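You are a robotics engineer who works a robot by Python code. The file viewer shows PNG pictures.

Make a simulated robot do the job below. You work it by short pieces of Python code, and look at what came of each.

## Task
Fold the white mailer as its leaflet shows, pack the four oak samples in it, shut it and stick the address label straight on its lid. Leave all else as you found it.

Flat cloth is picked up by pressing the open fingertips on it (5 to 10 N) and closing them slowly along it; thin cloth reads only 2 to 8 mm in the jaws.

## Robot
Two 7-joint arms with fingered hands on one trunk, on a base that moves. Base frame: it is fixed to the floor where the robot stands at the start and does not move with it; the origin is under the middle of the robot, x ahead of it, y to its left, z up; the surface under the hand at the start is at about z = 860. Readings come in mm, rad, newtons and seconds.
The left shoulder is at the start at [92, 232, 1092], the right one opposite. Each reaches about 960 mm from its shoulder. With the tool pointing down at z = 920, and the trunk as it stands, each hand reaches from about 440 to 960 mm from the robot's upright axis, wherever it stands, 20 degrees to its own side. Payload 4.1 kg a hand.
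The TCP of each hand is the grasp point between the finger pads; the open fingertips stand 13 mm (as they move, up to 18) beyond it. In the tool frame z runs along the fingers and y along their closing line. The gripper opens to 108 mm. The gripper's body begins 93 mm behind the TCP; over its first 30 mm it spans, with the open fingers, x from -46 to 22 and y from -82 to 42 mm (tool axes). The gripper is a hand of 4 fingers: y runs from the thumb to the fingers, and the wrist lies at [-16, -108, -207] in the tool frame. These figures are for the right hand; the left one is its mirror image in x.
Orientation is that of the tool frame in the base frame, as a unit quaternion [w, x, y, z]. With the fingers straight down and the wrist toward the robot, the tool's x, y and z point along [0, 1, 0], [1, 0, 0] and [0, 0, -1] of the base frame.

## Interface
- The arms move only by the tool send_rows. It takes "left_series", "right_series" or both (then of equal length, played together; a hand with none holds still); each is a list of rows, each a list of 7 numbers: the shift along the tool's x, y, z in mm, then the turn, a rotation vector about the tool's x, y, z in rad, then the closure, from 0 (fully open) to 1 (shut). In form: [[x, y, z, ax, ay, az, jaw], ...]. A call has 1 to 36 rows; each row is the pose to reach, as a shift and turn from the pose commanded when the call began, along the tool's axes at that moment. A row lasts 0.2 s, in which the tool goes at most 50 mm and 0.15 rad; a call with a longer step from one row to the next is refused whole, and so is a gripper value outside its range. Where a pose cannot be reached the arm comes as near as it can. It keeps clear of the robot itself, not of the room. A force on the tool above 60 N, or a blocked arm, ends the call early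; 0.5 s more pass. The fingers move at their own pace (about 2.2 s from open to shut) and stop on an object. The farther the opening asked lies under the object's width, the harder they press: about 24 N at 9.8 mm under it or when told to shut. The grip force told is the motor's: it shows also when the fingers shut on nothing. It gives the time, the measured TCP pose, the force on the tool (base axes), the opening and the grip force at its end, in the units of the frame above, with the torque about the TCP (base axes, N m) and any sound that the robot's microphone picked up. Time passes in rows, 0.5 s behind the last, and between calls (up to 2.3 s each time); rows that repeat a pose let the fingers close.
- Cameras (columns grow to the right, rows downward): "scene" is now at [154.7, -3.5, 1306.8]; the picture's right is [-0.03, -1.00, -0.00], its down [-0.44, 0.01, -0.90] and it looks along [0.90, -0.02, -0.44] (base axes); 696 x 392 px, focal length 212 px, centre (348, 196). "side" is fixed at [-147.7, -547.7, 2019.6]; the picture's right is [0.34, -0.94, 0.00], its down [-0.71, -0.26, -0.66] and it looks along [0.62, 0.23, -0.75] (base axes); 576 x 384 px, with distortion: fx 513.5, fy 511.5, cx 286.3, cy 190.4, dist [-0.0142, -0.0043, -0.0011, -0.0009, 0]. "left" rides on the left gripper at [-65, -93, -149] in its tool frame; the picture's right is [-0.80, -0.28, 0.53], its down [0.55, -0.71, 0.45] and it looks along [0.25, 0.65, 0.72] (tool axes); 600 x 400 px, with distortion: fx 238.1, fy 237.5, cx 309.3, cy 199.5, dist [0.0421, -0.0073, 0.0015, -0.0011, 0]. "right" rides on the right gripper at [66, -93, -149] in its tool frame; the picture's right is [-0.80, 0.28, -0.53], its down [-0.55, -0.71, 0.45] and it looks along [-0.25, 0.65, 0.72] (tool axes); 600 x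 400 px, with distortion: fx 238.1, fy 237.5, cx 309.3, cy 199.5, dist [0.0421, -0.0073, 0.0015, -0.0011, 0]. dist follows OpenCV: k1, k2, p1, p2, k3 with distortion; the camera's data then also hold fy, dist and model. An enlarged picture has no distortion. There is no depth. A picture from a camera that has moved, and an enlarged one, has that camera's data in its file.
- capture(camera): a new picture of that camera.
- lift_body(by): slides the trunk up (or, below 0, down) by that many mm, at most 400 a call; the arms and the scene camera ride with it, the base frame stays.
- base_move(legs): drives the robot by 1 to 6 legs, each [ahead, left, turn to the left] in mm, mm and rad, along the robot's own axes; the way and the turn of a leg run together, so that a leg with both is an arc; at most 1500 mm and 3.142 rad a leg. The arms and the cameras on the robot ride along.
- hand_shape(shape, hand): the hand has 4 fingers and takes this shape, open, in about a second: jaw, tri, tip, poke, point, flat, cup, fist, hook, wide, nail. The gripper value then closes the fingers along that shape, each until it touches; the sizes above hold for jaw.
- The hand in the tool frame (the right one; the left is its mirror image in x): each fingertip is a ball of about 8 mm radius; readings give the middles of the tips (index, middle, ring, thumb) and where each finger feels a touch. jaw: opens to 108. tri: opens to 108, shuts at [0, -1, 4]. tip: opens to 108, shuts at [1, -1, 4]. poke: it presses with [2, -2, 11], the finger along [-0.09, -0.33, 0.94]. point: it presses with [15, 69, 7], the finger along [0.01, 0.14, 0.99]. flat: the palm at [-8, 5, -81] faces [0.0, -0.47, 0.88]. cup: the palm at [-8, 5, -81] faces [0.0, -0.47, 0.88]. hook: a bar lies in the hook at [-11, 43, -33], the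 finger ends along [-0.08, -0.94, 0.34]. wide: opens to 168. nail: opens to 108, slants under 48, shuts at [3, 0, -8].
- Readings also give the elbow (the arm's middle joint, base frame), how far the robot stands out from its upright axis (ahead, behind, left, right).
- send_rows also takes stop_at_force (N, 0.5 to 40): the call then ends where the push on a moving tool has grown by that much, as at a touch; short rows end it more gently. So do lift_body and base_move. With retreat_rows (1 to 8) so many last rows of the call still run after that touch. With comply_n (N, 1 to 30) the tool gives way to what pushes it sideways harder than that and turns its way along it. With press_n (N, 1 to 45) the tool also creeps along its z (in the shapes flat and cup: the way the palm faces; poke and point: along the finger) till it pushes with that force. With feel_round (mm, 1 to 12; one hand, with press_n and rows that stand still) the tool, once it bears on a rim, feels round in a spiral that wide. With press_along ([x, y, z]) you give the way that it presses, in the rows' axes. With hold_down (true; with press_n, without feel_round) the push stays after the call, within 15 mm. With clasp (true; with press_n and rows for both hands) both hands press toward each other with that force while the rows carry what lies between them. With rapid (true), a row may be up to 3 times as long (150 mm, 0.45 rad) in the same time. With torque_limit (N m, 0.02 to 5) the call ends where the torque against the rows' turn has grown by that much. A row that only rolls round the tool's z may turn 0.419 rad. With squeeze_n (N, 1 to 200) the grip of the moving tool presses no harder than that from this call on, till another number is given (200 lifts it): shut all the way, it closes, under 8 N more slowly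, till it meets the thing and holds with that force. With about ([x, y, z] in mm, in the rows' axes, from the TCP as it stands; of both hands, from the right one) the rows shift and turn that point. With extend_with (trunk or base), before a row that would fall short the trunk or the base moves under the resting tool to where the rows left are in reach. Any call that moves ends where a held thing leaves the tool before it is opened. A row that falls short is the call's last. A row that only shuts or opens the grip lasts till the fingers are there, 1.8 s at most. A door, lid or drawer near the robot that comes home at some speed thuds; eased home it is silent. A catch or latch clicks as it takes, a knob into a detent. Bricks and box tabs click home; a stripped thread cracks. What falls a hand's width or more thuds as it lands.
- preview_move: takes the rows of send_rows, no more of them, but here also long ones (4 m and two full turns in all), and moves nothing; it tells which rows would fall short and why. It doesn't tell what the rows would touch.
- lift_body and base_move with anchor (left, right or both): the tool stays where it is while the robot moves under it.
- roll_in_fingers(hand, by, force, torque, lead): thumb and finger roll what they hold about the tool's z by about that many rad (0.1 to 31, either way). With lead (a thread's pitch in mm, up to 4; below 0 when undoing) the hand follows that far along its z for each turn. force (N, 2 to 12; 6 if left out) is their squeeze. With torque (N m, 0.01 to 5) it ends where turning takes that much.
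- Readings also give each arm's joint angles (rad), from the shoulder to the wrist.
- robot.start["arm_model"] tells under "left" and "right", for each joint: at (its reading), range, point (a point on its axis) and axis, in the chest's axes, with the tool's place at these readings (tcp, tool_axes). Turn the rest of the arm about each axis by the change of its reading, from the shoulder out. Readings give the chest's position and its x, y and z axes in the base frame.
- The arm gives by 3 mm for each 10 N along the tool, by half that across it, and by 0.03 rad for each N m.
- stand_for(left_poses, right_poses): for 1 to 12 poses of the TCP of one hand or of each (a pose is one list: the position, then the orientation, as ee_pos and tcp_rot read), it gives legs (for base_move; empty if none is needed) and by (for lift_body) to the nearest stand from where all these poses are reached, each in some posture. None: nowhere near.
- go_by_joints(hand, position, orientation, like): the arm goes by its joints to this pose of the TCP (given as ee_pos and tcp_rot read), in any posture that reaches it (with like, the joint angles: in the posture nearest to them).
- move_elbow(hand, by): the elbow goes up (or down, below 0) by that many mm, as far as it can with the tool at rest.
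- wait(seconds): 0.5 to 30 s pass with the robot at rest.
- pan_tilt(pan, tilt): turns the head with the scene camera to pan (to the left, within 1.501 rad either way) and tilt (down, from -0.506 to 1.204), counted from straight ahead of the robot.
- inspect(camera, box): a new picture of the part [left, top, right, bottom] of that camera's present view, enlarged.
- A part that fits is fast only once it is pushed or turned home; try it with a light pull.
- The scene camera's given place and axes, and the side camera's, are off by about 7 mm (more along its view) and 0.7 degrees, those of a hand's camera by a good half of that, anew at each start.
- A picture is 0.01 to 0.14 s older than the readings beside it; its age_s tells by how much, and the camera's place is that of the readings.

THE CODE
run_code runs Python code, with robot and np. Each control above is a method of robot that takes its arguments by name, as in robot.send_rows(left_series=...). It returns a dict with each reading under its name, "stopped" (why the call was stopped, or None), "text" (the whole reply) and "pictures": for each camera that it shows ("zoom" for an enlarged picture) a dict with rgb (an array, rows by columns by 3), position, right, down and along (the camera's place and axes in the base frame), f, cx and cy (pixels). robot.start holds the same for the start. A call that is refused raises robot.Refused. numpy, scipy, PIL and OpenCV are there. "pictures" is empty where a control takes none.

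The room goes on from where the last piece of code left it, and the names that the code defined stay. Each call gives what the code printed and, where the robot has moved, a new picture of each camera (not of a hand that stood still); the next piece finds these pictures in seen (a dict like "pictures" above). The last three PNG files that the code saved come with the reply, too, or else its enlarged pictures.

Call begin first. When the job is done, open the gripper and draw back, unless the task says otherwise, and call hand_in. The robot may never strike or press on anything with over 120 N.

Request:
begin()

```text
The code runs in /workdir/runs/start0.
clock: 0.0
left_ee_pos: [564.4, 107.9, 1140.2]
left_tcp_rot: [-0.001, 0.706, 0.708, -0.001]
left_force: [0.6, 0.2, -0.1]
left_moment: [0.03, 0.01, -0.01]
left_width: 107.5
left_grip_force: 0.0
left_shape: jaw
left_fingertips: [[-8.9, 60.9, 3.6], [10.2, 61.5, 4.3], [28.5, 61.6, -0.8], [6.9, -60.8, 2.7]]
left_joint angles: [1.721, 1.033, -0.932, 2.164, 1.459, -1.77, 1.475]
left_elbow: [386.3, 439.0, 1224.2]
right_ee_pos: [606.6, -294.6, 1142.6]
right_tcp_rot: [-0.001, 0.707, 0.707, 0.0]
right_force: [0.8, -0.8, -0.4]
right_moment: [-0.03, 0.0, -0.01]
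right_width: 107.7
right_grip_force: 0.0
right_shape: jaw
right_fingertips: [[9.3, 61.3, 3.1], [-10.5, 62.2, 4.2], [-27.8, 62.9, 0.4], [-6.8, -61.0, 2.6]]
right_joint angles: [1.396, 1.253, -0.555, 1.635, -1.794, 1.751, -2.527]
right_elbow: [327.4, -525.2, 1161.9]
trunk travel left (down, up): [-575.0, 365.0]
robot x, y, heading: [-1.8, -1.8, 0.001]
stands out: [688.0, 289.0, 513.0, 609.0]
chest position: [4.3, 0.1, 1067.5]
chest axes: [[1.0, 0.0, -0.0041], [0.0, 1.0, 0.0007], [0.0041, -0.0007, 1.0]]
head pan, tilt: [-0.026, 0.447]
at 0 s; pictures: scene, right, left, side
```

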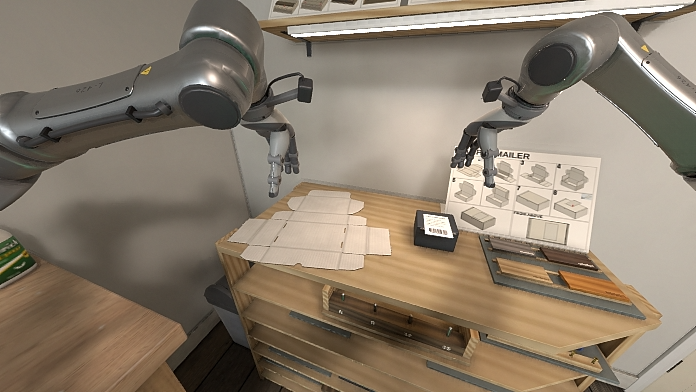

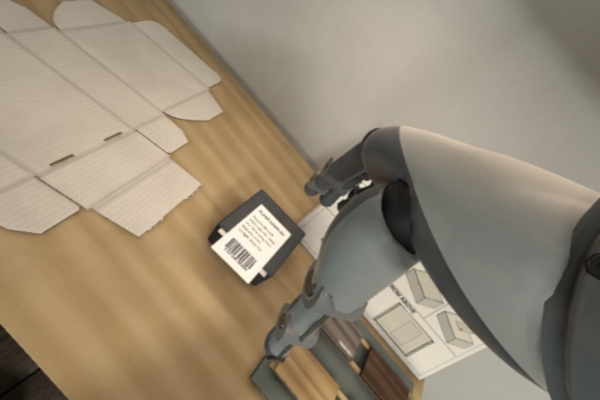

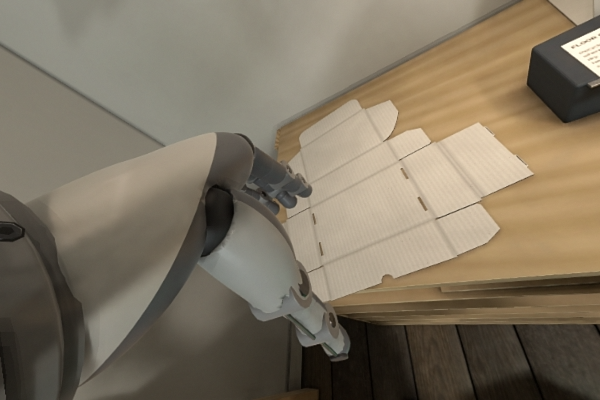

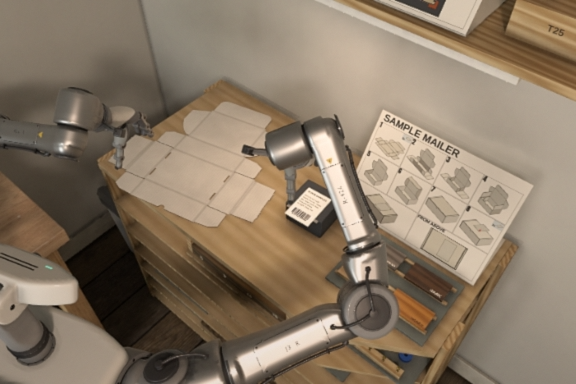

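```python
r=robot.inspect(camera="side", box=[350,100,540,290])
print(r['text'])
r=robot.inspect(camera="scene", box=[430,140,610,260])
r=robot.inspect(camera="scene", box=[460,220,660,330])
print(robot.start.keys())
```

```text
2.00 times; it has an f, cx and cy of its own
dict_keys(['stopped', 'text', 'clock', 'left_ee_pos', 'left_tcp_rot', 'left_force', 'left_moment', 'left_width', 'left_grip_force', 'left_shape', 'left_fingertips', 'left_joint angles', 'left_elbow', 'right_ee_pos', 'right_tcp_rot', 'right_force', 'right_moment', 'right_width', 'right_grip_force', 'right_shape', 'right_fingertips', 'right_joint angles', 'right_elbow', 'trunk travel left (down, up)', 'robot x, y, heading', 'stands out', 'chest position', 'chest axes', 'head pan, tilt', 'pictures', 'arm_model'])
at 0 s; pictures: 002_zoom.png, 003_zoom.png, 004_zoom.png
```

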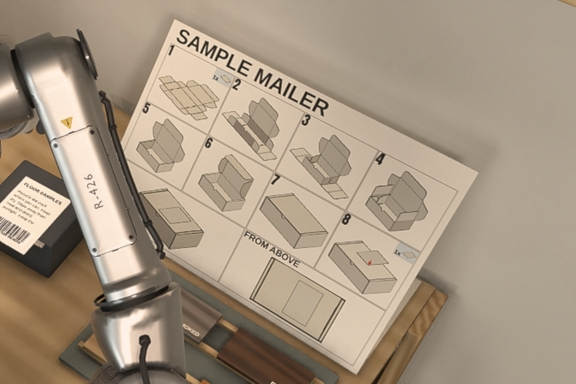

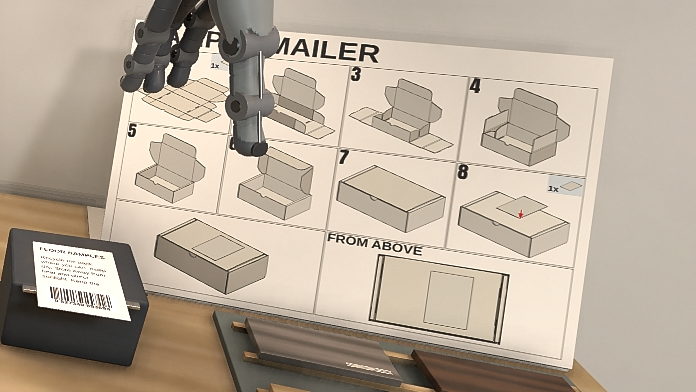

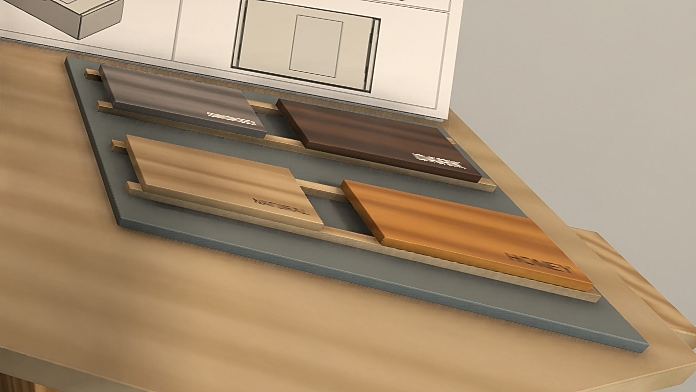

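```python
r=robot.inspect(camera="side", box=[395,115,455,160])
r=robot.inspect(camera="side", box=[435,140,515,215])
r=robot.inspect(camera="side", box=[360,140,450,215])
```

```text
at 0 s; pictures: 005_zoom.png, 006_zoom.png, 007_zoom.png
```

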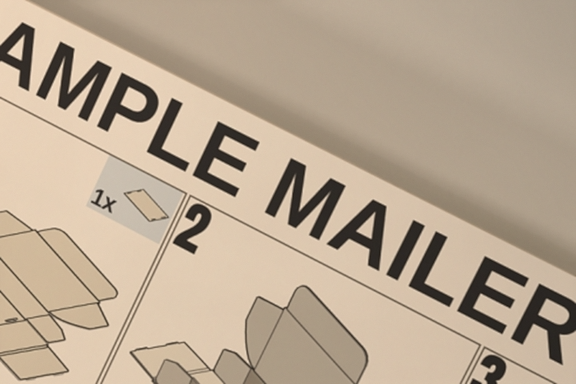

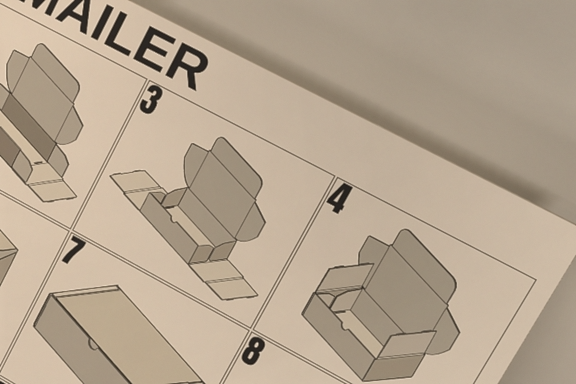

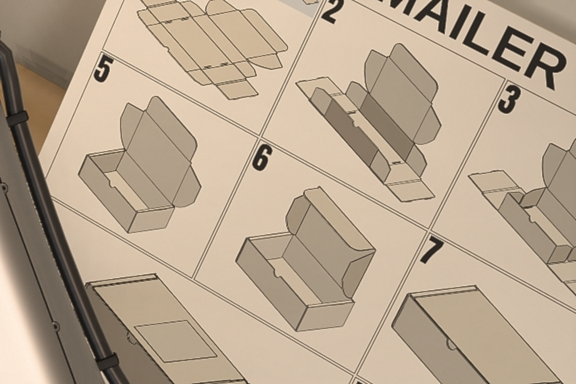

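```python
r=robot.inspect(camera="scene", box=[490,152,600,214])
r=robot.inspect(camera="scene", box=[220,175,400,280])
r=robot.inspect(camera="side", box=[110,90,290,235])
```

```text
at 0 s; pictures: 008_zoom.png, 009_zoom.png, 010_zoom.png
```

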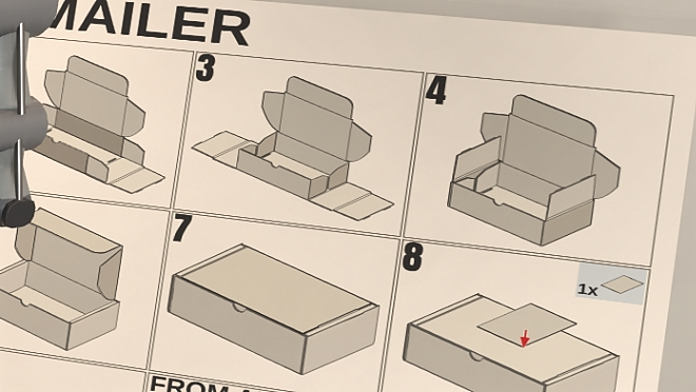

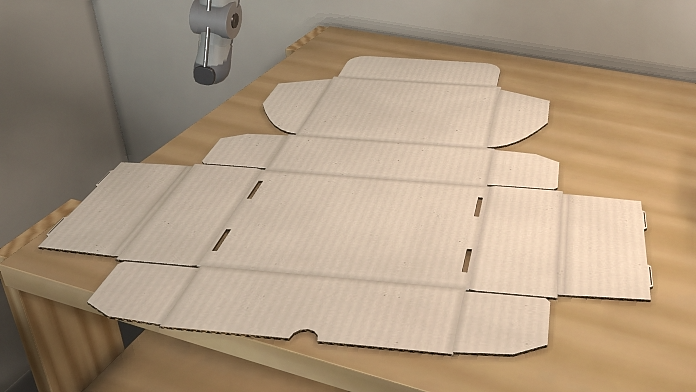

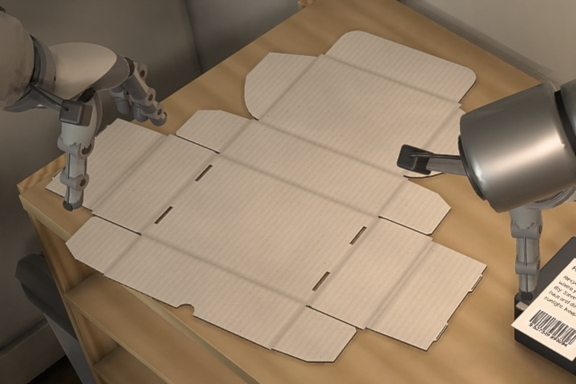

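```python
import numpy as np, cv2
from PIL import Image, ImageDraw
from scipy.spatial.transform import Rotation as Rot
np.set_printoptions(precision=3, suppress=True, linewidth=160)
for k,v in robot.start['pictures'].items():
    print(k,{a:(b if a!='rgb' else b.shape) for a,b in v.items()})
print(robot.start['arm_model'])
def camR(p): return np.array([p['right'],p['down'],p['along']],float)
def camK(p): return np.array([[p['f'],0,p['cx']],[0,p.get('fy',p['f']),p['cy']],[0,0,1]],float)
def camD(p):
    d=p.get('dist',None)
    return np.zeros(5) if d is None else np.array(d,float)
def proj(p,X):
    X=np.atleast_2d(np.array(X,float)); c=(X-np.array(p['position']))@camR(p).T
    x=c[:,0]/c[:,2]; y=c[:,1]/c[:,2]; k1,k2,p1,p2,k3=camD(p); r2=x*x+y*y
    f=1+k1*r2+k2*r2*r2+k3*r2**3
    xd=x*f+2*p1*x*y+p2*(r2+2*x*x); yd=y*f+p1*(r2+2*y*y)+2*p2*x*y
    K=camK(p); out=np.stack([K[0,0]*xd+K[0,2],K[1,1]*yd+K[1,2]],1)
    out[c[:,2]<=0]=-1e4
    return out
def ray(p,uv):
    uv=np.array(uv,float).reshape(-1,1,2)
    n=cv2.undistortPoints(uv,camK(p),camD(p)).reshape(-1,2)
    d=np.c_[n,np.ones(len(n))]@camR(p)
    return d/np.linalg.norm(d,axis=1,keepdims=True)
def onz(p,uv,z):
    d=ray(p,uv); o=np.array(p['position'],float)
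    return o+d*((z-o[2])/d[:,2])[:,None]
def ortho(p,z,x0,x1,y0,y1,s=1.5):
    # picture: up = +x, left = +y
    xs=x1-np.arange(int((x1-x0)*s))/s; ys=y1-np.arange(int((y1-y0)*s))/s
    X,Y=np.meshgrid(xs,ys,indexing='ij')
    uv=proj(p,np.c_[X.ravel(),Y.ravel(),np.full(X.size,z)]).astype(np.float32)
    return cv2.remap(np.ascontiguousarray(p['rgb']),uv[:,0].reshape(X.shape),uv[:,1].reshape(X.shape),cv2.INTER_CUBIC)
def grid(im,x0,x1,y0,y1,s,step=50):
    I=Image.fromarray(im); d=ImageDraw.Draw(I)
    for x in np.arange(np.ceil(x0/step)*step,x1,step):
        d.line([(0,(x1-x)*s),(8,(x1-x)*s)],fill=(0,0,255)); d.text((10,(x1-x)*s-5),str(int(x)),fill=(0,0,255))
        for y in np.arange(np.ceil(y0/step)*step,y1,step):
            u,v=(y1-y)*s,(x1-x)*s; d.line([(u-3,v),(u+3,v)],fill=(0,0,255)); d.line([(u,v-3),(u,v+3)],fill=(0,0,255))
    for y in np.arange(np.ceil(y0/step)*step,y1,step): d.text(((y1-y)*s-10,2),str(int(y)),fill=(0,0,255))
    return I
for c in ['side','scene']:
    p=robot.start['pictures'][c]
    grid(ortho(p,860,300,1100,-750,450,1.0),300,1100,-750,450,1.0,100).save(f'o_{c}.png')
```

```text
scene {'position': array([ 154.7,   -3.5, 1306.8]), 'right': array([-0.026, -1.   , -0.001]), 'down': array([-0.436,  0.012, -0.9  ]), 'along': array([ 0.9  , -0.023, -0.436]), 'f': 211.6, 'cx': 348.0, 'cy': 196.0, 'age_s': 0.04, 'rgb': (392, 696, 3)}
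right {'position': array([ 513.6, -230.5, 1290.6]), 'right': array([ 0.285, -0.798,  0.531]), 'down': array([-0.705, -0.55 , -0.448]), 'along': array([ 0.649, -0.246, -0.72 ]), 'f': 238.1, 'cx': 309.3, 'cy': 199.5, 'fy': 237.5, 'dist': array([ 0.042, -0.007,  0.002, -0.001,  0.   ]), 'model': 'radial', 'age_s': 0.039, 'rgb': (400, 600, 3)}
left {'position': array([ 470.9,   43.5, 1290.6]), 'right': array([-0.282, -0.798, -0.533]), 'down': array([-0.707,  0.548, -0.447]), 'along': array([ 0.648,  0.251, -0.719]), 'f': 238.1, 'cx': 309.3, 'cy': 199.5, 'fy': 237.5, 'dist': array([ 0.042, -0.007,  0.002, -0.001,  0.   ]), 'model': 'radial', 'age_s': 0.028, 'rgb': (400, 600, 3)}
side {'position': array([-147.7, -547.7, 2019.6]), 'right': array([ 0.344, -0.939,  0.   ]), 'down': array([-0.707, -0.259, -0.659]), 'along': array([ 0.618,  0.227, -0.752]), 'f': 513.5, 'cx': 286.3, 'cy': 190.4, 'fy': 511.5, 'dist': array([-0.014, -0.004, -0.001, -0.001,  0.   ]), 'model': 'radial', 'age_s': 0.028, 'rgb': (384, 576, 3)}
{'left': {'at': [1.72055, 1.03323, -0.93131, 2.16351, 1.4584, -1.77029, 1.47463], 'range': [[-1.15192, 2.96706], [-0.40143, 2.56563], [-2.56563, 2.56563], [0.03491, 2.51327], [-2.86234, 2.86234], [-2.00713, 2.00713], [-3.00197, 3.00197]], 'point': [[65.6, 166.4, 0.5], [87.0, 232.6, 24.4], [171.3, 302.3, 59.6], [381.7, 440.8, 156.4], [403.9, 340.1, 195.4], [445.4, 127.5, 283.2], [478.8, 127.5, 239.5]], 'axis': [[0.0012, -0.9555, -0.2948], [-0.1531, -0.2915, 0.9442], [-0.7334, -0.6069, -0.3063], [0.5181, -0.2073, -0.8299], [0.0447, 0.9754, -0.2157], [-0.7907, -0.0975, -0.6044], [-0.6073, 0.0003, 0.7945]], 'slides': [False, False, False, False, False, False, False], 'tcp': [555.1, 111.2, 77.0], 'tool_axes': [[-0.001, 1.0, -0.0012], [1.0, 0.001, 0.0069], [0.0069, -0.0012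, -1.0]]}, 'right': {'at': [1.39644, 1.25332, -0.55484, 1.6352, -1.79367, 1.75004, -2.52671], 'range': [[-1.15192, 2.96706], [-0.40143, 2.56563], [-2.56563, 2.56563], [0.03491, 2.51327], [-2.86234, 2.86234], [-2.00713, 2.00713], [-3.00197, 3.00197]], 'point': [[65.6, -164.9, 0.7], [87.0, -233.2, 18.0], [152.4, -326.0, 35.0], [323.0, -526.4, 94.8], [398.0, -490.8, 167.3], [487.1, -310.0, 285.7], [520.5, -310.0, 242.0]], 'axis': [[-0.0012, -0.9551, 0.2962], [-0.1695, -0.2917, -0.9414], [0.5697, -0.8085, 0.1479], [-0.5942, -0.2808, 0.7537], [0.53, 0.5682, 0.6295], [-0.4588, 0.8164, -0.3507], [0.6073, -0.0001, -0.7945]], 'slides': [False, False, False, False, False, False, False], 'tcp': [596.7, -293.8, 79.5], 'tool_axes': [[-0.0006, 1.0, -0.0005], [1.0, 0.0006, 0.0068], [0.0068, -0.0005, -1.0]]}}
at 0 s; pictures: o_side.png, o_scene.png
```

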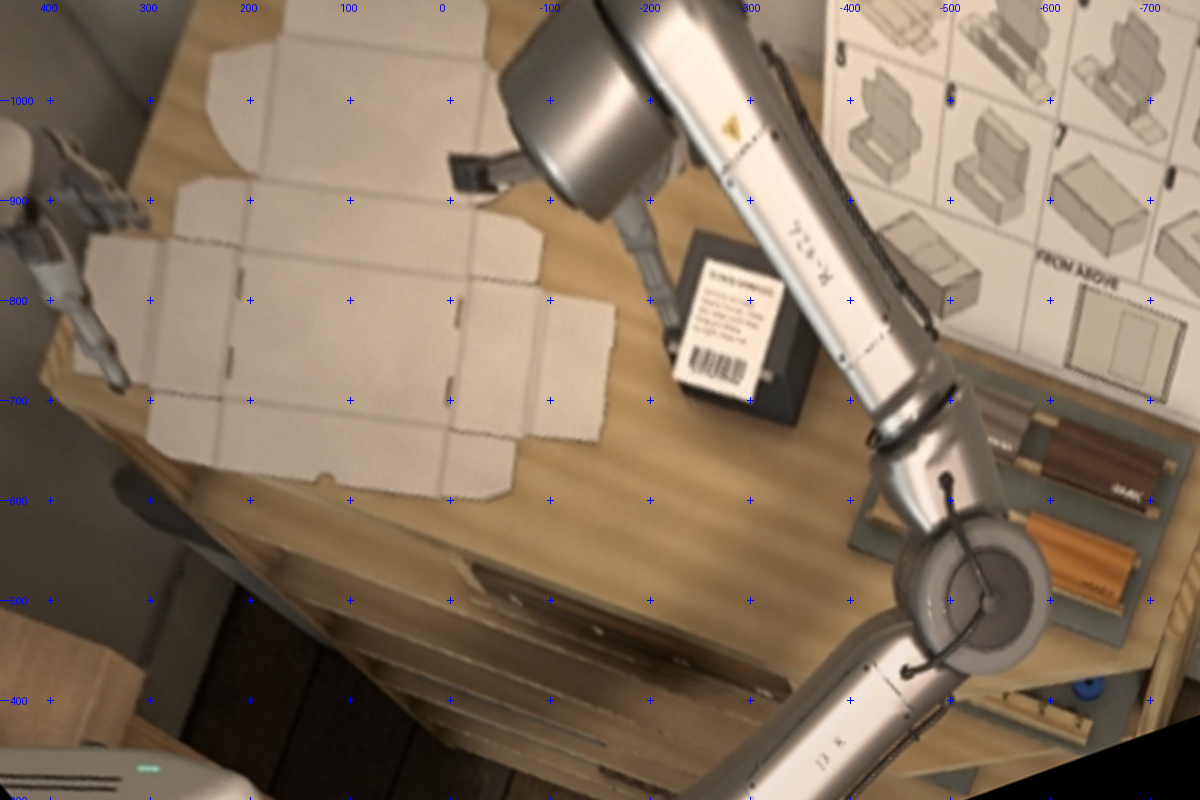

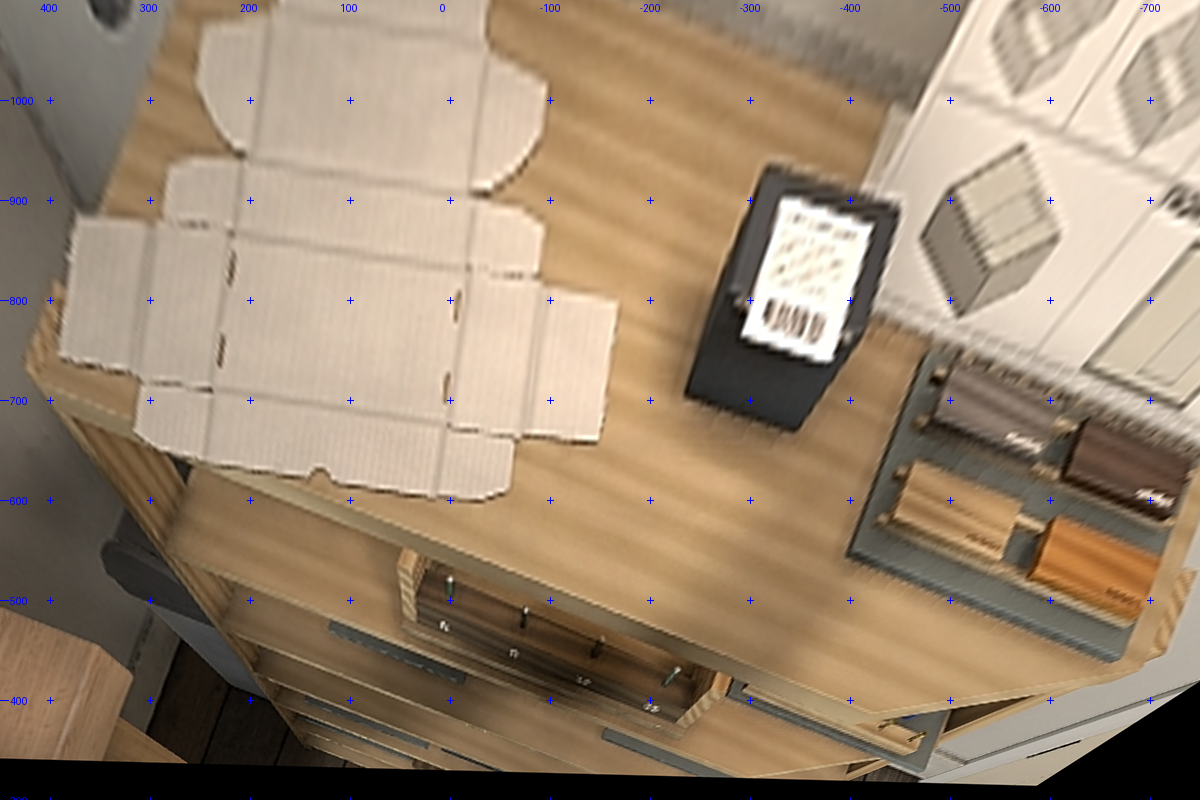

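```python
ims=[]
for pan,tilt in [(1.2,0.8),(0,1.15),(-1.2,0.8),(0,-0.1)]:
    r=robot.pan_tilt(pan=pan,tilt=tilt)
    p=robot.capture(camera='scene')['pictures']['scene']; ims.append(p)
Image.fromarray(np.vstack([np.hstack([ims[0]['rgb'],ims[2]['rgb']]),np.hstack([ims[1]['rgb'],ims[3]['rgb']])])).save('around.png')
print(r['text'])
robot.pan_tilt(pan=0,tilt=0.6)
look=ims
```

```text
clock: 7.2
left_ee_pos: [564.7, 108.1, 1140.4]
left_tcp_rot: [-0.001, 0.706, 0.708, 0.0]
left_force: [0.1, 0.3, 0.1]
left_moment: [-0.02, -0.01, 0.04]
left_width: 107.5
left_grip_force: 0.0
left_shape: jaw
left_fingertips: [[-8.9, 60.9, 3.6], [10.2, 61.5, 4.3], [28.5, 61.6, -0.8], [6.9, -60.8, 2.7]]
left_joint angles: [1.721, 1.033, -0.932, 2.161, 1.459, -1.772, 1.473]
left_elbow: [386.3, 439.0, 1224.2]
right_ee_pos: [606.9, -294.4, 1142.5]
right_tcp_rot: [-0.001, 0.707, 0.707, 0.0]
right_force: [0.3, 0.5, 0.5]
right_moment: [-0.03, -0.02, 0.0]
right_width: 107.7
right_grip_force: 0.1
right_shape: jaw
right_fingertips: [[9.3, 61.3, 3.1], [-10.5, 62.2, 4.2], [-27.8, 62.9, 0.4], [-6.8, -61.0, 2.6]]
right_joint angles: [1.396, 1.251, -0.555, 1.634, -1.794, 1.751, -2.527]
right_elbow: [327.4, -525.2, 1161.9]
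trunk travel left (down, up): [-575.0, 365.0]
robot x, y, heading: [-1.8, -1.8, 0.001]
stands out: [688.0, 289.0, 512.0, 609.0]
chest position: [4.3, 0.1, 1067.5]
chest axes: [[1.0, 0.0, -0.0041], [0.0, 1.0, 0.0007], [0.0041, -0.0007, 1.0]]
head pan, tilt: [-0.002, -0.101]
at 9 s; pictures: scene, side, around.png
```

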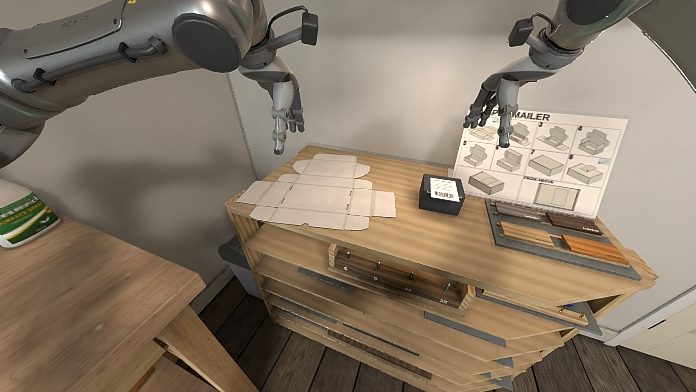

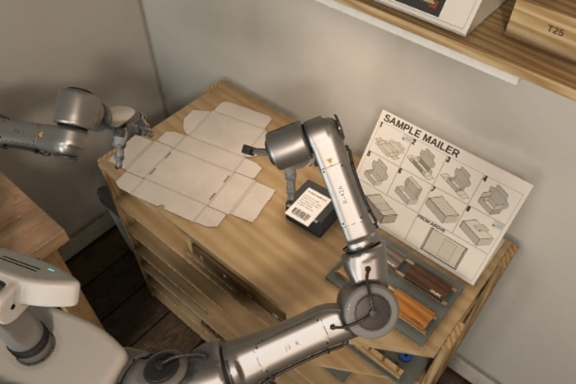

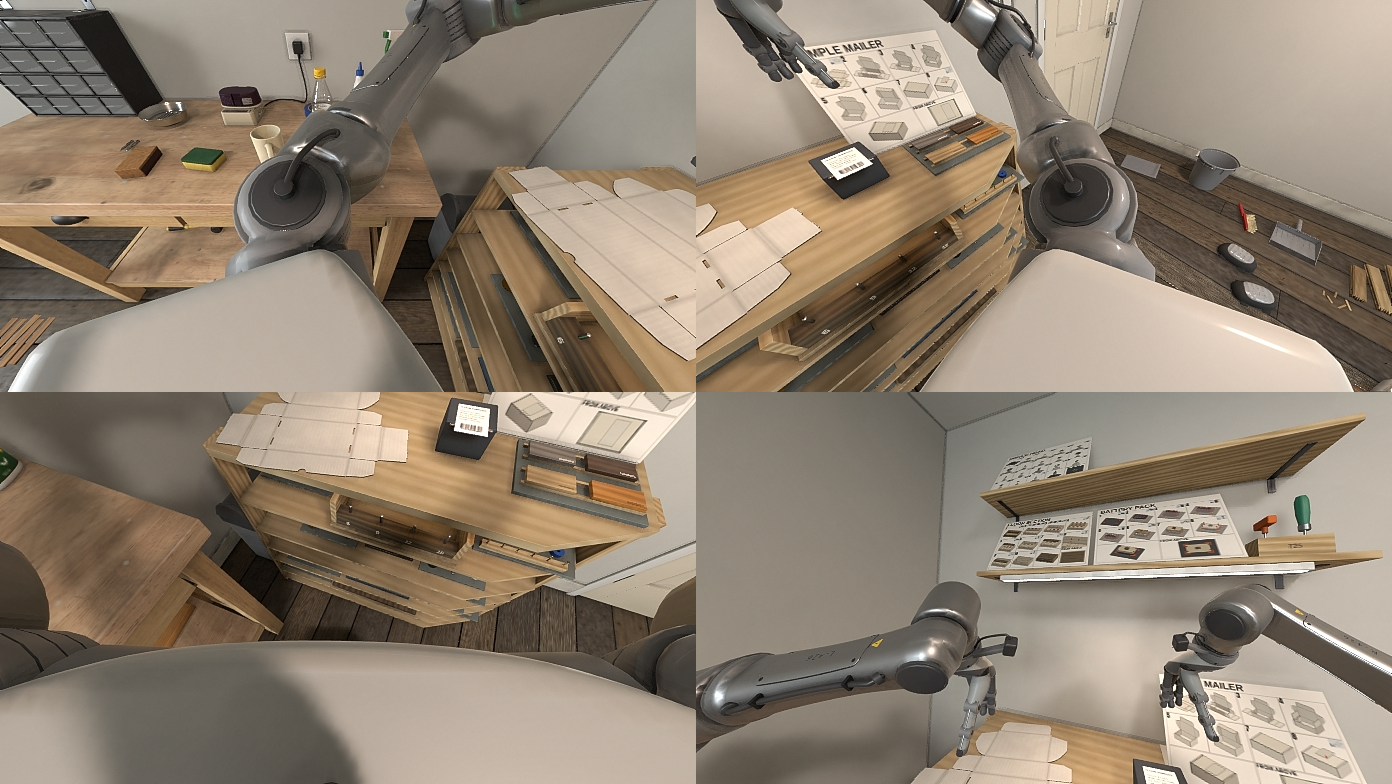

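```python
from scipy.spatial.transform import Slerp
S={}   # last readings
def upd(r):
    for k,v in r.items():
        if k not in ('pictures','text'): S[k]=v
    S['text']=r.get('text'); return r
upd(robot.wait(seconds=0.5))
def q2R(q): return Rot.from_quat([q[1],q[2],q[3],q[0]]).as_matrix()
def R2q(R):
    q=Rot.from_matrix(R).as_quat(); return [float(q[3]),float(q[0]),float(q[1]),float(q[2])]
def pose(h): return np.array(S[h+'_ee_pos'],float), q2R(S[h+'_tcp_rot'])
def tips(h):
    p,R=pose(h); return np.array(S[h+'_fingertips'],float)@R.T+p
R0=np.array([[0,1,0],[1,0,0],[0,0,-1]],float).T
def Rz(d): return Rot.from_euler('z',d,degrees=True).as_matrix()
def Rx(d): return Rot.from_euler('x',d,degrees=True).as_matrix()
def Ry(d): return Rot.from_euler('y',d,degrees=True).as_matrix()
JAW={'left':0.0,'right':0.0}
def show(r=None,hs=('left','right')):
    print('t',S['clock'],'stopped:',S.get('stopped'))
    for h in hs:
        print(' ',h,'pos',np.array(S[h+'_ee_pos']),'F',np.array(S[h+'_force']),'M',np.array(S[h+'_moment']),'w',S[h+'_width'],'gf',S[h+'_grip_force'],S[h+'_shape'])
    for l in (S['text'] or '').split('\n'):
        k=l.split(':')[0]
        if not any(k.endswith(e) for e in ('_ee_pos','_tcp_rot','_force','_moment','_width','_shape','_fingertips','_joint angles','_elbow')) and k not in ('clock','trunk travel left (down, up)','robot x, y, heading','stands out','chest position','chest axes','head pan, tilt'): print('  >',l)
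ims=[]
for sh in ['nail','poke','point','flat','hook','tip']:
    r=upd(robot.hand_shape(shape=sh,hand='right'))
    print(sh,S['right_fingertips'],S['right_width'])
    a=robot.inspect(camera='scene',box=[440,20,590,170])['pictures']['zoom']['rgb']
    ims.append(a[:,150:550])
Image.fromarray(np.vstack([np.hstack(ims[:3]),np.hstack(ims[3:])])).save('shapes.png')
print(r['text'])
```

```text
nail [[1.2, 60.7, 3.2], [-11.1, -3.9, -46.2], [-27.8, -8.4, -58.0], [-6.8, -61.0, 2.6]] 99.9
poke [[1.9, 1.5, 3.4], [-11.1, -3.9, -46.2], [-27.3, -8.9, -56.7], [6.6, -0.7, -43.1]] 0.1
point [[15.1, 68.7, 0.2], [-10.5, -8.8, -54.5], [-27.7, -11.3, -64.1], [11.8, 37.5, -31.2]] 103.6
flat [[13.1, 104.1, -25.9], [-11.6, 110.9, -16.8], [-34.8, 99.4, -20.0], [14.4, 52.5, -29.2]] 0.0
hook [[9.2, 53.8, -12.8], [-10.4, 43.8, -8.9], [-30.9, 36.8, -14.4], [11.7, 46.2, -22.2]] 40.2
tip [[0.6, 60.4, 4.5], [-9.6, -3.7, -48.5], [-26.7, -7.5, -55.7], [-7.0, -55.0, 2.5]] 99.6
clock: 16.3
left_ee_pos: [564.6, 108.1, 1140.5]
left_tcp_rot: [-0.001, 0.706, 0.708, 0.0]
left_force: [0.0, -0.8, 0.9]
left_moment: [0.0, -0.02, -0.02]
left_width: 107.5
left_grip_force: 0.2
left_shape: jaw
left_fingertips: [[-8.9, 60.9, 3.6], [10.2, 61.5, 4.3], [28.5, 61.6, -0.8], [6.9, -60.8, 2.7]]
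left_joint angles: [1.721, 1.033, -0.932, 2.162, 1.459, -1.772, 1.473]
left_elbow: [386.3, 439.0, 1224.2]
right_ee_pos: [606.8, -294.4, 1142.6]
right_tcp_rot: [-0.001, 0.707, 0.707, 0.0]
right_force: [-1.1, 0.3, -0.1]
right_moment: [-0.02, -0.01, -0.03]
right_width: 99.6
right_grip_force: 0.1
right_shape: tip
right_fingertips: [[0.6, 60.4, 4.5], [-9.6, -3.7, -48.5], [-26.7, -7.5, -55.7], [-7.0, -55.0, 2.5]]
right_joint angles: [1.396, 1.253, -0.555, 1.634, -1.794, 1.751, -2.527]
right_elbow: [327.4, -525.2, 1161.9]
trunk travel left (down, up): [-575.0, 365.0]
robot x, y, heading: [-1.8, -1.8, 0.001]
stands out: [675.0, 289.0, 512.0, 609.0]
chest position: [4.2, 0.2, 1067.5]
chest axes: [[1.0, 0.0, -0.004], [0.0, 1.0, 0.0007], [0.004, -0.0007, 1.0]]
head pan, tilt: [-0.002, 0.6]
at 17 s; pictures: scene, right, side, shapes.png
```

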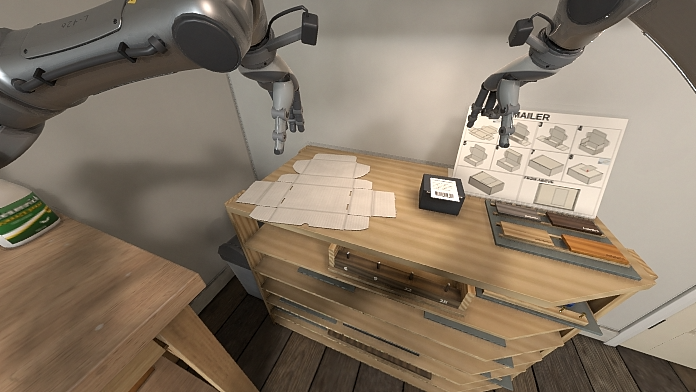

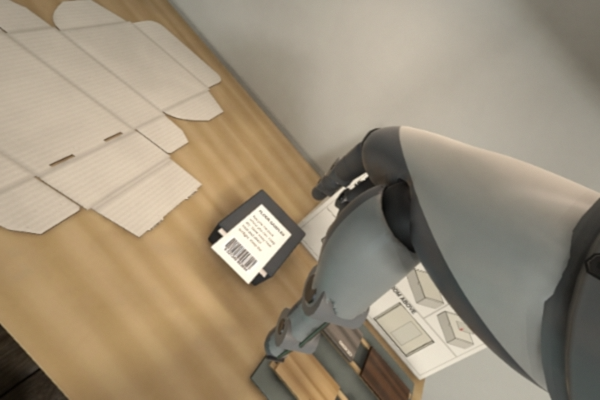

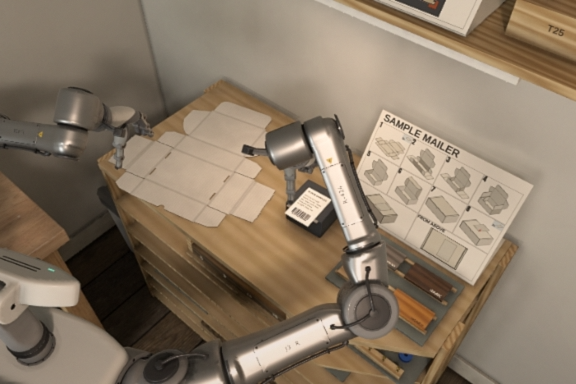

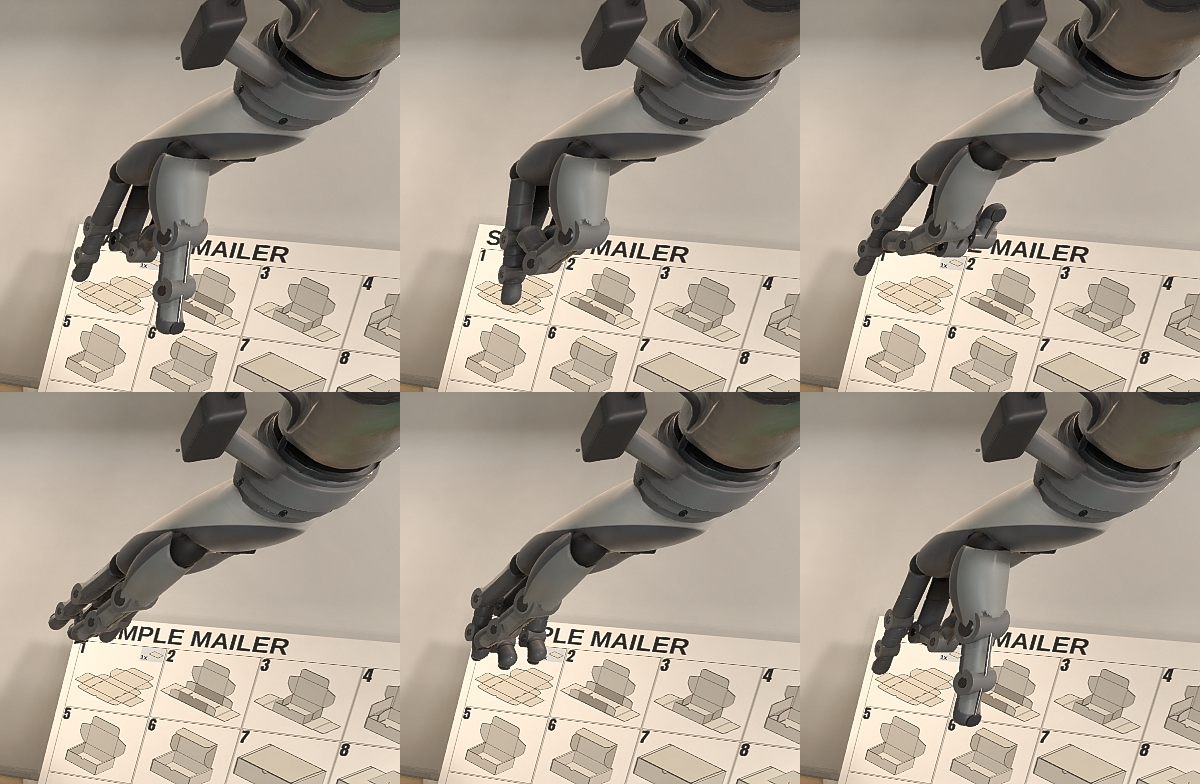

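```python
CMD={h:pose(h) for h in ('left','right')}
def resync(h): CMD[h]=pose(h)
def interp(a,b,n):
    (p0,Ra,j0),(p1,Rb,j1)=a,b
    rv=Rot.from_matrix(Ra.T@Rb).as_rotvec()
    return [(p0+(p1-p0)*t, Ra@Rot.from_rotvec(rv*t).as_matrix(), j1) for t in np.arange(1,n+1)/n]
def nsteps(a,b,step,rstep):
    return max(1,int(np.ceil(max(np.linalg.norm(b[0]-a[0])/step, np.linalg.norm(Rot.from_matrix(a[1].T@b[1]).as_rotvec())/rstep)-1e-9)))
def fill(h,wps,prev):
    out=[]
    for w in wps:
        if not isinstance(w,tuple): w=(w,)
        p=prev[0] if w[0] is None else np.array(w[0],float)
        R=prev[1] if len(w)<2 or w[1] is None else w[1]
        j=prev[2] if len(w)<3 or w[2] is None else w[2]
        prev=(p,R,j); out.append(prev)
    return out
def torows(base,seq):
    p0,Rb=base
    return [[float(x) for x in np.r_[Rb.T@(p-p0),Rot.from_matrix(Rb.T@R).as_rotvec(),j]] for p,R,j in seq]
def expand(W,step,rstep,hold):
    hs=list(W); cur={h:(CMD[h][0],CMD[h][1],JAW[h]) for h in hs}
    F={h:fill(h,W[h],cur[h]) for h in hs}; n=max(len(F[h]) for h in hs)
    for h in hs: F[h]+= [F[h][-1]]*(n-len(F[h]))
    seq={h:[] for h in hs}
    for i in range(n):
        k=max(nsteps(cur[h],F[h][i],step,rstep) for h in hs)
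        for h in hs: seq[h]+=interp(cur[h],F[h][i],k); cur[h]=F[h][i]
    for h in hs: seq[h]+=[seq[h][-1]]*hold
    return seq
LOG=[]
def mv(left=None,right=None,step=25,rstep=0.1,hold=0,chunk=36,quiet=False,trace=False,**kw):
    W={h:(w if isinstance(w,list) else [w]) for h,w in (('left',left),('right',right)) if w is not None}
    seq=expand(W,step,rstep,hold); hs=list(W); n=len(seq[hs[0]]); r=None
    for i in range(0,n,chunk):
        args={h+'_series':torows(CMD[h],seq[h][i:i+chunk]) for h in hs}
        r=upd(robot.send_rows(**args,**kw)); LOG.append(r['text'])
        bad=False
        for h in hs:
            last=seq[h][i:i+chunk][-1]; JAW[h]=last[2]
            err=np.linalg.norm(pose(h)[0]-last[0]); er=np.linalg.norm(Rot.from_matrix(pose(h)[1].T@last[1]).as_rotvec())
            if r['stopped'] or 'press_n' in kw or 'comply_n' in kw or err>8 or er>0.06:
                resync(h)
                if not ('press_n' in kw or 'comply_n' in kw) : bad=True; print('  !!',h,'err',round(err,1),round(er,3))
            else: CMD[h]=(last[0],last[1])
        if trace: print('   ',' | '.join(f"{h[0]} {np.array(S[h+'_ee_pos'])} F {np.array(S[h+'_force'])}" for h in ('left','right')), extra())
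        if r['stopped'] or bad: break
    if not quiet: show()
    return r
def extra():
    o=[]
    for l in (S['text'] or '').split('\n'):
        k=l.split(':')[0]
        if not any(k.endswith(e) for e in ('_ee_pos','_tcp_rot','_force','_moment','_width','_shape','_fingertips','_joint angles','_elbow')) and k not in ('clock','trunk travel left (down, up)','robot x, y, heading','stands out','chest position','chest axes','head pan, tilt'): o.append(l)
    return ' ; '.join(o)
def pv(left=None,right=None):
    W={h:(w if isinstance(w,list) else [w]) for h,w in (('left',left),('right',right)) if w is not None}
    args={}
    for h in W:
        args[h+'_series']=torows(CMD[h],fill(h,W[h],(CMD[h][0],CMD[h][1],JAW[h])))
    r=robot.preview_move(**args); print(r['text']); return r
def shape(h,s):
    r=upd(robot.hand_shape(shape=s,hand=h)); JAW[h]=0.0; return r
def zoom(cam,box): return robot.inspect(camera=cam,box=[float(b) for b in box])['pictures']['zoom']
def cap(cam): return robot.capture(camera=cam)['pictures'][cam]
def zoomat(cam,X,size):
    p=cap(cam); uv=proj(p,X)[0]; d=np.linalg.norm(np.array(X)-p['position']); 
    H,Wd=p['rgb'].shape[:2]
    w=size/d*p['f']/2*Wd/H; hh=size/d*p['f']/2
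    b=[max(0,uv[0]-w),max(0,uv[1]-hh),min(Wd,uv[0]+w),min(H,uv[1]+hh)]
    return zoom(cam,b)
_=pv(right=([560,-170,1170],Rz(75)@R0))
```

```text
right hand would fall short: row 1 (row 1: joint 7 at its end (1 is at the shoulder); short by 72.0 mm and 0.698 rad; another posture of the arm reaches the last pose; with extend_with the robot looks for a place from which the rows are in reach)
right fingertips at the last pose, as now bent (base frame): [[574.0, -111.0, 1167.0], [567.0, -177.0, 1221.0], [582.0, -185.0, 1229.0], [549.0, -231.0, 1168.0]]
at 19 s; pictures: scene, side
```

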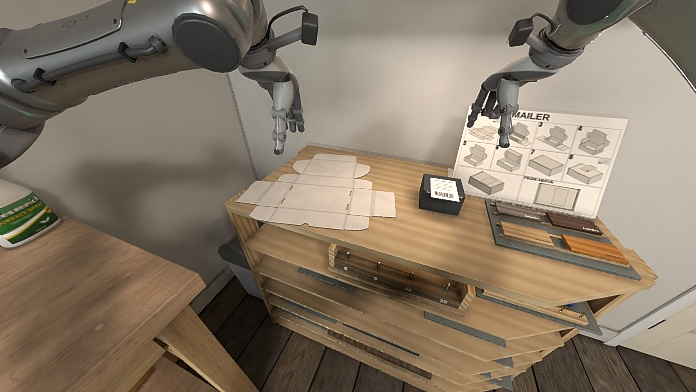

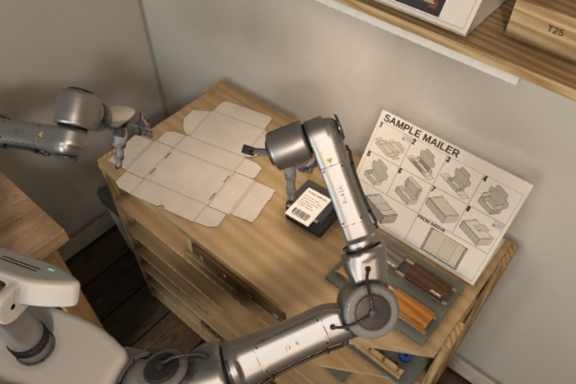

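```python
from scipy.optimize import least_squares
AM=robot.start['arm_model']
def rotax(a,t):
    K=np.array([[0,-a[2],a[1]],[a[2],0,-a[0]],[-a[1],a[0],0]]); return np.eye(3)+np.sin(t)*K+(1-np.cos(t))*K@K
_A={h:dict(at=np.array(AM[h]['at']),rng=np.array(AM[h]['range']),pt=np.array(AM[h]['point']),ax=np.array(AM[h]['axis'])/np.linalg.norm(AM[h]['axis'],axis=1,keepdims=True),tcp=np.array(AM[h]['tcp']),T=Rot.from_matrix(np.array(AM[h]['tool_axes']).T).as_matrix()) for h in AM}
def chest(): return np.array(S['chest position'],float), np.array(S['chest axes'],float).T
def fk(h,q,ch=None):
    A=_A[h]; c,C=ch if ch is not None else chest(); R=np.eye(3); t=np.zeros(3); pts=[]; axs=[]
    for i in range(7):
        pts.append(R@A['pt'][i]+t); axs.append(R@A['ax'][i])
        Ri=rotax(A['ax'][i],q[i]-A['at'][i]); t=R@(A['pt'][i]-Ri@A['pt'][i])+t; R=R@Ri
    return C@(R@A['tcp']+t)+c, C@R@A['T'], np.array(pts)@C.T+c, np.array(axs)@C.T
def ik(h,p,R,q0,ch=None,it=60,margin=0.05):
    A=_A[h]; q=np.array(q0,float); lo=A['rng'][:,0]+margin; hi=A['rng'][:,1]-margin
    for _ in range(it):
        P,Q,pts,axs=fk(h,q,ch)
        e=np.r_[(p-P)/300,Rot.from_matrix(R@Q.T).as_rotvec()]
        if np.linalg.norm(e)<1e-3: break
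        J=np.vstack([np.cross(axs,P-pts).T/300,axs.T])
        free=np.ones(7,bool)
        for k in range(3):
            Jf=J*free; dq=Jf.T@np.linalg.solve(Jf@Jf.T+1e-3*np.eye(6),e)
            b=((q<=lo)&(dq<0))|((q>=hi)&(dq>0))
            if not (b&free).any(): break
            free&=~b
        m=np.abs(dq).max(); dq*=min(1,0.3/max(m,1e-9)); q=np.clip(q+dq,lo,hi)
    P,Q,pts,axs=fk(h,q,ch)
    return q,np.linalg.norm(p-P),np.linalg.norm(Rot.from_matrix(R@Q.T).as_rotvec()),pts
def iks(h,p,R,n=40,ch=None,seed=0):
    rs=np.random.RandomState(seed); A=_A[h]; out=[]
    for i in range(n):
        q0=A['rng'][:,0]+rs.rand(7)*(A['rng'][:,1]-A['rng'][:,0]); q0[:4]=0.5*q0[:4]+0.5*np.array([1.0,0.9,-0.6,1.6])
        q,e,er,pts=ik(h,np.array(p,float),R,q0,ch)
        if e<2 and er<0.02: out.append((min((q-A['rng'][:,0]).min(),(A['rng'][:,1]-q).min()),q,pts[3]))
    out.sort(key=lambda x:-x[0]); return out
def qnow(h): return np.array(S[h+'_joint angles'])
for h in ('left','right'):
    P,Q,pts,_=fk(h,qnow(h)); print(P-pose(h)[0],pts)
for o in iks('right',[560,-170,1170],Rz(75)@R0)[:8]: print(np.round(o[0],2),o[1],o[2])
print()
for o in iks('right',[600,-100,900],Rz(40)@R0)[:8]: print(np.round(o[0],2),o[1],o[2])
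print()
for o in iks('left',[600,200,900],Rz(-40)@R0)[:8]: print(np.round(o[0],2),o[1],o[2])
```

```text
[-4.758  3.743  1.827] [[  69.802  166.6   1067.854]
 [  91.296  232.78  1091.724]
 [ 175.749  302.425 1126.669]
 [ 386.561  440.775 1222.787]
 [ 409.043  340.082 1261.643]
 [ 451.188  127.48  1349.133]
 [ 484.364  127.628 1305.263]]
[-5.434  0.387  1.453] [[  69.803 -164.7   1067.822]
 [  91.27  -233.015 1084.98 ]
 [ 156.763 -325.817 1101.614]
 [ 327.669 -526.232 1160.489]
 [ 403.057 -490.788 1232.664]
 [ 492.899 -310.216 1350.853]
 [ 526.055 -310.227 1306.967]]
0.63 [ 2.082  1.289 -1.733  1.513 -0.608  1.208  2.368] [ 297.602 -484.985 1294.523]
0.62 [ 1.697  1.244 -0.908  1.802  2.186 -1.391 -0.191] [ 331.892 -498.496 1226.245]
0.59 [ 2.234  1.278 -1.973  1.535 -0.483  1.144  2.273] [ 281.994 -475.37  1321.209]
0.57 [ 1.888  1.295 -1.186  1.792  2.297 -1.278 -0.282] [ 308.155 -496.657 1265.475]
0.46 [ 1.773  1.242 -1.233  1.47  -0.855  1.37   2.537] [ 333.13  -491.954 1236.685]
0.45 [ 1.51   1.131 -0.604  1.808  2.055 -1.555 -0.093] [ 363.878 -488.162 1176.414]
0.39 [ 1.628  1.177 -0.971  1.448 -0.991  1.48   2.615] [ 354.848 -487.181 1203.311]
0.32 [ 1.416  1.022 -0.415  1.811  1.962 -1.692 -0.032] [ 387.894 -470.636 1141.024]

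0.35 [ 0.86   0.663 -0.533  2.162  0.966 -1.636  0.516] [ 379.736 -415.526  903.913]
0.35 [ 0.896  0.734 -0.602  2.168  1.    -1.559  0.562] [ 380.316 -433.568  926.063]
0.34 [ 0.904  0.747 -0.617  2.169  1.007 -1.544  0.571] [ 380.391 -436.906  930.699]
0.34 [ 0.846  0.63  -0.504  2.16   0.949 -1.669  0.495] [ 379.32  -406.825  894.596]
0.33 [ 0.997  0.874 -0.77   2.179  1.059 -1.39   0.652] [ 380.397 -464.179  978.375]
0.33 [ 1.116  0.981 -0.948  2.187  1.096 -1.235  0.727] [ 379.222 -481.732 1029.02 ]
0.32 [ 1.212  1.039 -1.083  2.192  1.111 -1.132  0.775] [ 377.966 -488.021 1063.58 ]
0.32 [ 1.855  1.114 -1.943  2.192  1.05  -0.587  1.085] [ 366.879 -456.293 1236.338]

0.34 [ 0.737  0.837 -0.369  2.173  1.112 -1.578  0.359] [331.224 483.851 910.442]
0.34 [ 0.74   0.845 -0.375  2.174  1.116 -1.569  0.363] [330.798 485.766 912.699]
0.34 [ 0.752  0.879 -0.407  2.176  1.13  -1.532  0.378] [329.32  493.518 922.831]
0.33 [ 0.796  0.976 -0.506  2.181  1.169 -1.422  0.423] [324.924 513.681 954.32 ]
0.33 [ 0.713  0.743 -0.29   2.168  1.068 -1.677  0.312] [335.559 460.059 885.021]
0.32 [ 0.996  1.197 -0.841  2.196  1.241 -1.131  0.525] [ 315.486  545.159 1044.593]
0.32 [ 1.998  1.28  -2.198  2.198  1.177 -0.402  0.847] [ 310.683  497.544 1263.757]
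0.31 [ 1.923  1.305 -2.091  2.202  1.205 -0.463  0.801] [ 309.964  507.314 1248.315]
at 19 s; pictures: none, as the robot has not moved
```

```python
def plane(p,uv):
    d=ray(p,uv); n=np.cross(d[0],d[1]); n/=np.linalg.norm(n); return n, n@p['position']
n2,d2=plane(robot.start['pictures']['side'],[[320,0],[576,100]])
p=look[3]
for uv in [[283,184],[500,175],[686,165]]:
    d=ray(p,[uv])[0]; t=(d2-n2@p['position'])/(n2@d); print(p['position']+t*d)
```

```text
[ 973.369  253.074 1488.487]
[ 755.715 -443.062 1480.959]
[ 638.206 -796.798 1481.417]
at 19 s; pictures: none, as the robot has not moved
```

```python
def gj(h,p,R,like):
    r=upd(robot.go_by_joints(hand=h,position=[float(x) for x in p],orientation=R2q(R),like=[float(x) for x in like])); resync(h); return r
mv(left=([520,260,1140],Rz(-20)@R0),right=([540,-250,1170],R0),step=40,quiet=True)
gj('right',[540,-170,1150],Rz(75)@R0,[1.6,1.2,-0.8,1.8,2.1,-1.45,-0.15]); show(); print(qnow('right'))
robot.pan_tilt(pan=-0.4,tilt=0.2)
prof={}
for sh in ['jaw','nail','poke','point','flat','tip']:
    shape('right',sh); p,R=pose('right')
    prof[sh]=(zoomat('scene',p+R@[0,10,-70],260),p,R,np.array(S['right_fingertips']))
def toolview(pic,p,R,x=0,s=2.0,y0=-140,y1=130,z0=-200,z1=30):
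    ys=y1-np.arange(int((y1-y0)*s))/s; zs=z0+np.arange(int((z1-z0)*s))/s
    Z,Y=np.meshgrid(zs,ys,indexing='ij'); X=np.c_[np.full(Z.size,x),Y.ravel(),Z.ravel()]@R.T+p
    uv=proj(pic,X).astype(np.float32)
    I=Image.fromarray(cv2.remap(np.ascontiguousarray(pic['rgb']),uv[:,0].reshape(Z.shape),uv[:,1].reshape(Z.shape),cv2.INTER_CUBIC)); d=ImageDraw.Draw(I)
    for z in range(z0,z1,20):
        d.text((0,(z-z0)*s),str(z),fill=(0,0,255))
        for y in range(y0,y1,20): u,v=(y1-y)*s,(z-z0)*s; d.ellipse([u-1,v-1,u+1,v+1],fill=(255,0,0))
    for y in range(y0,y1,20): d.text(((y1-y)*s,0),str(y),fill=(0,0,255))
    return np.array(I)
ims=[toolview(*prof[k][:3]) for k in prof]
Image.fromarray(np.vstack([np.hstack(ims[:3]),np.hstack(ims[3:])])).save('shapes.png')
```

```text
t 29.0 stopped: None
  left pos [ 518.2  262.7 1140.9] F [0.9 0.7 0.6] M [ 0.01 -0.01  0.  ] w 107.5 gf 0.0 jaw
  right pos [ 538.8 -170.3 1148.6] F [-1.6 -0.5  0.2] M [-0.02  0.01 -0.01] w 100.1 gf 0.1 tip
[ 1.553  1.251 -0.737  1.929  2.131 -1.408 -0.103]
at 38 s; pictures: scene, right, left, side, shapes.png
```

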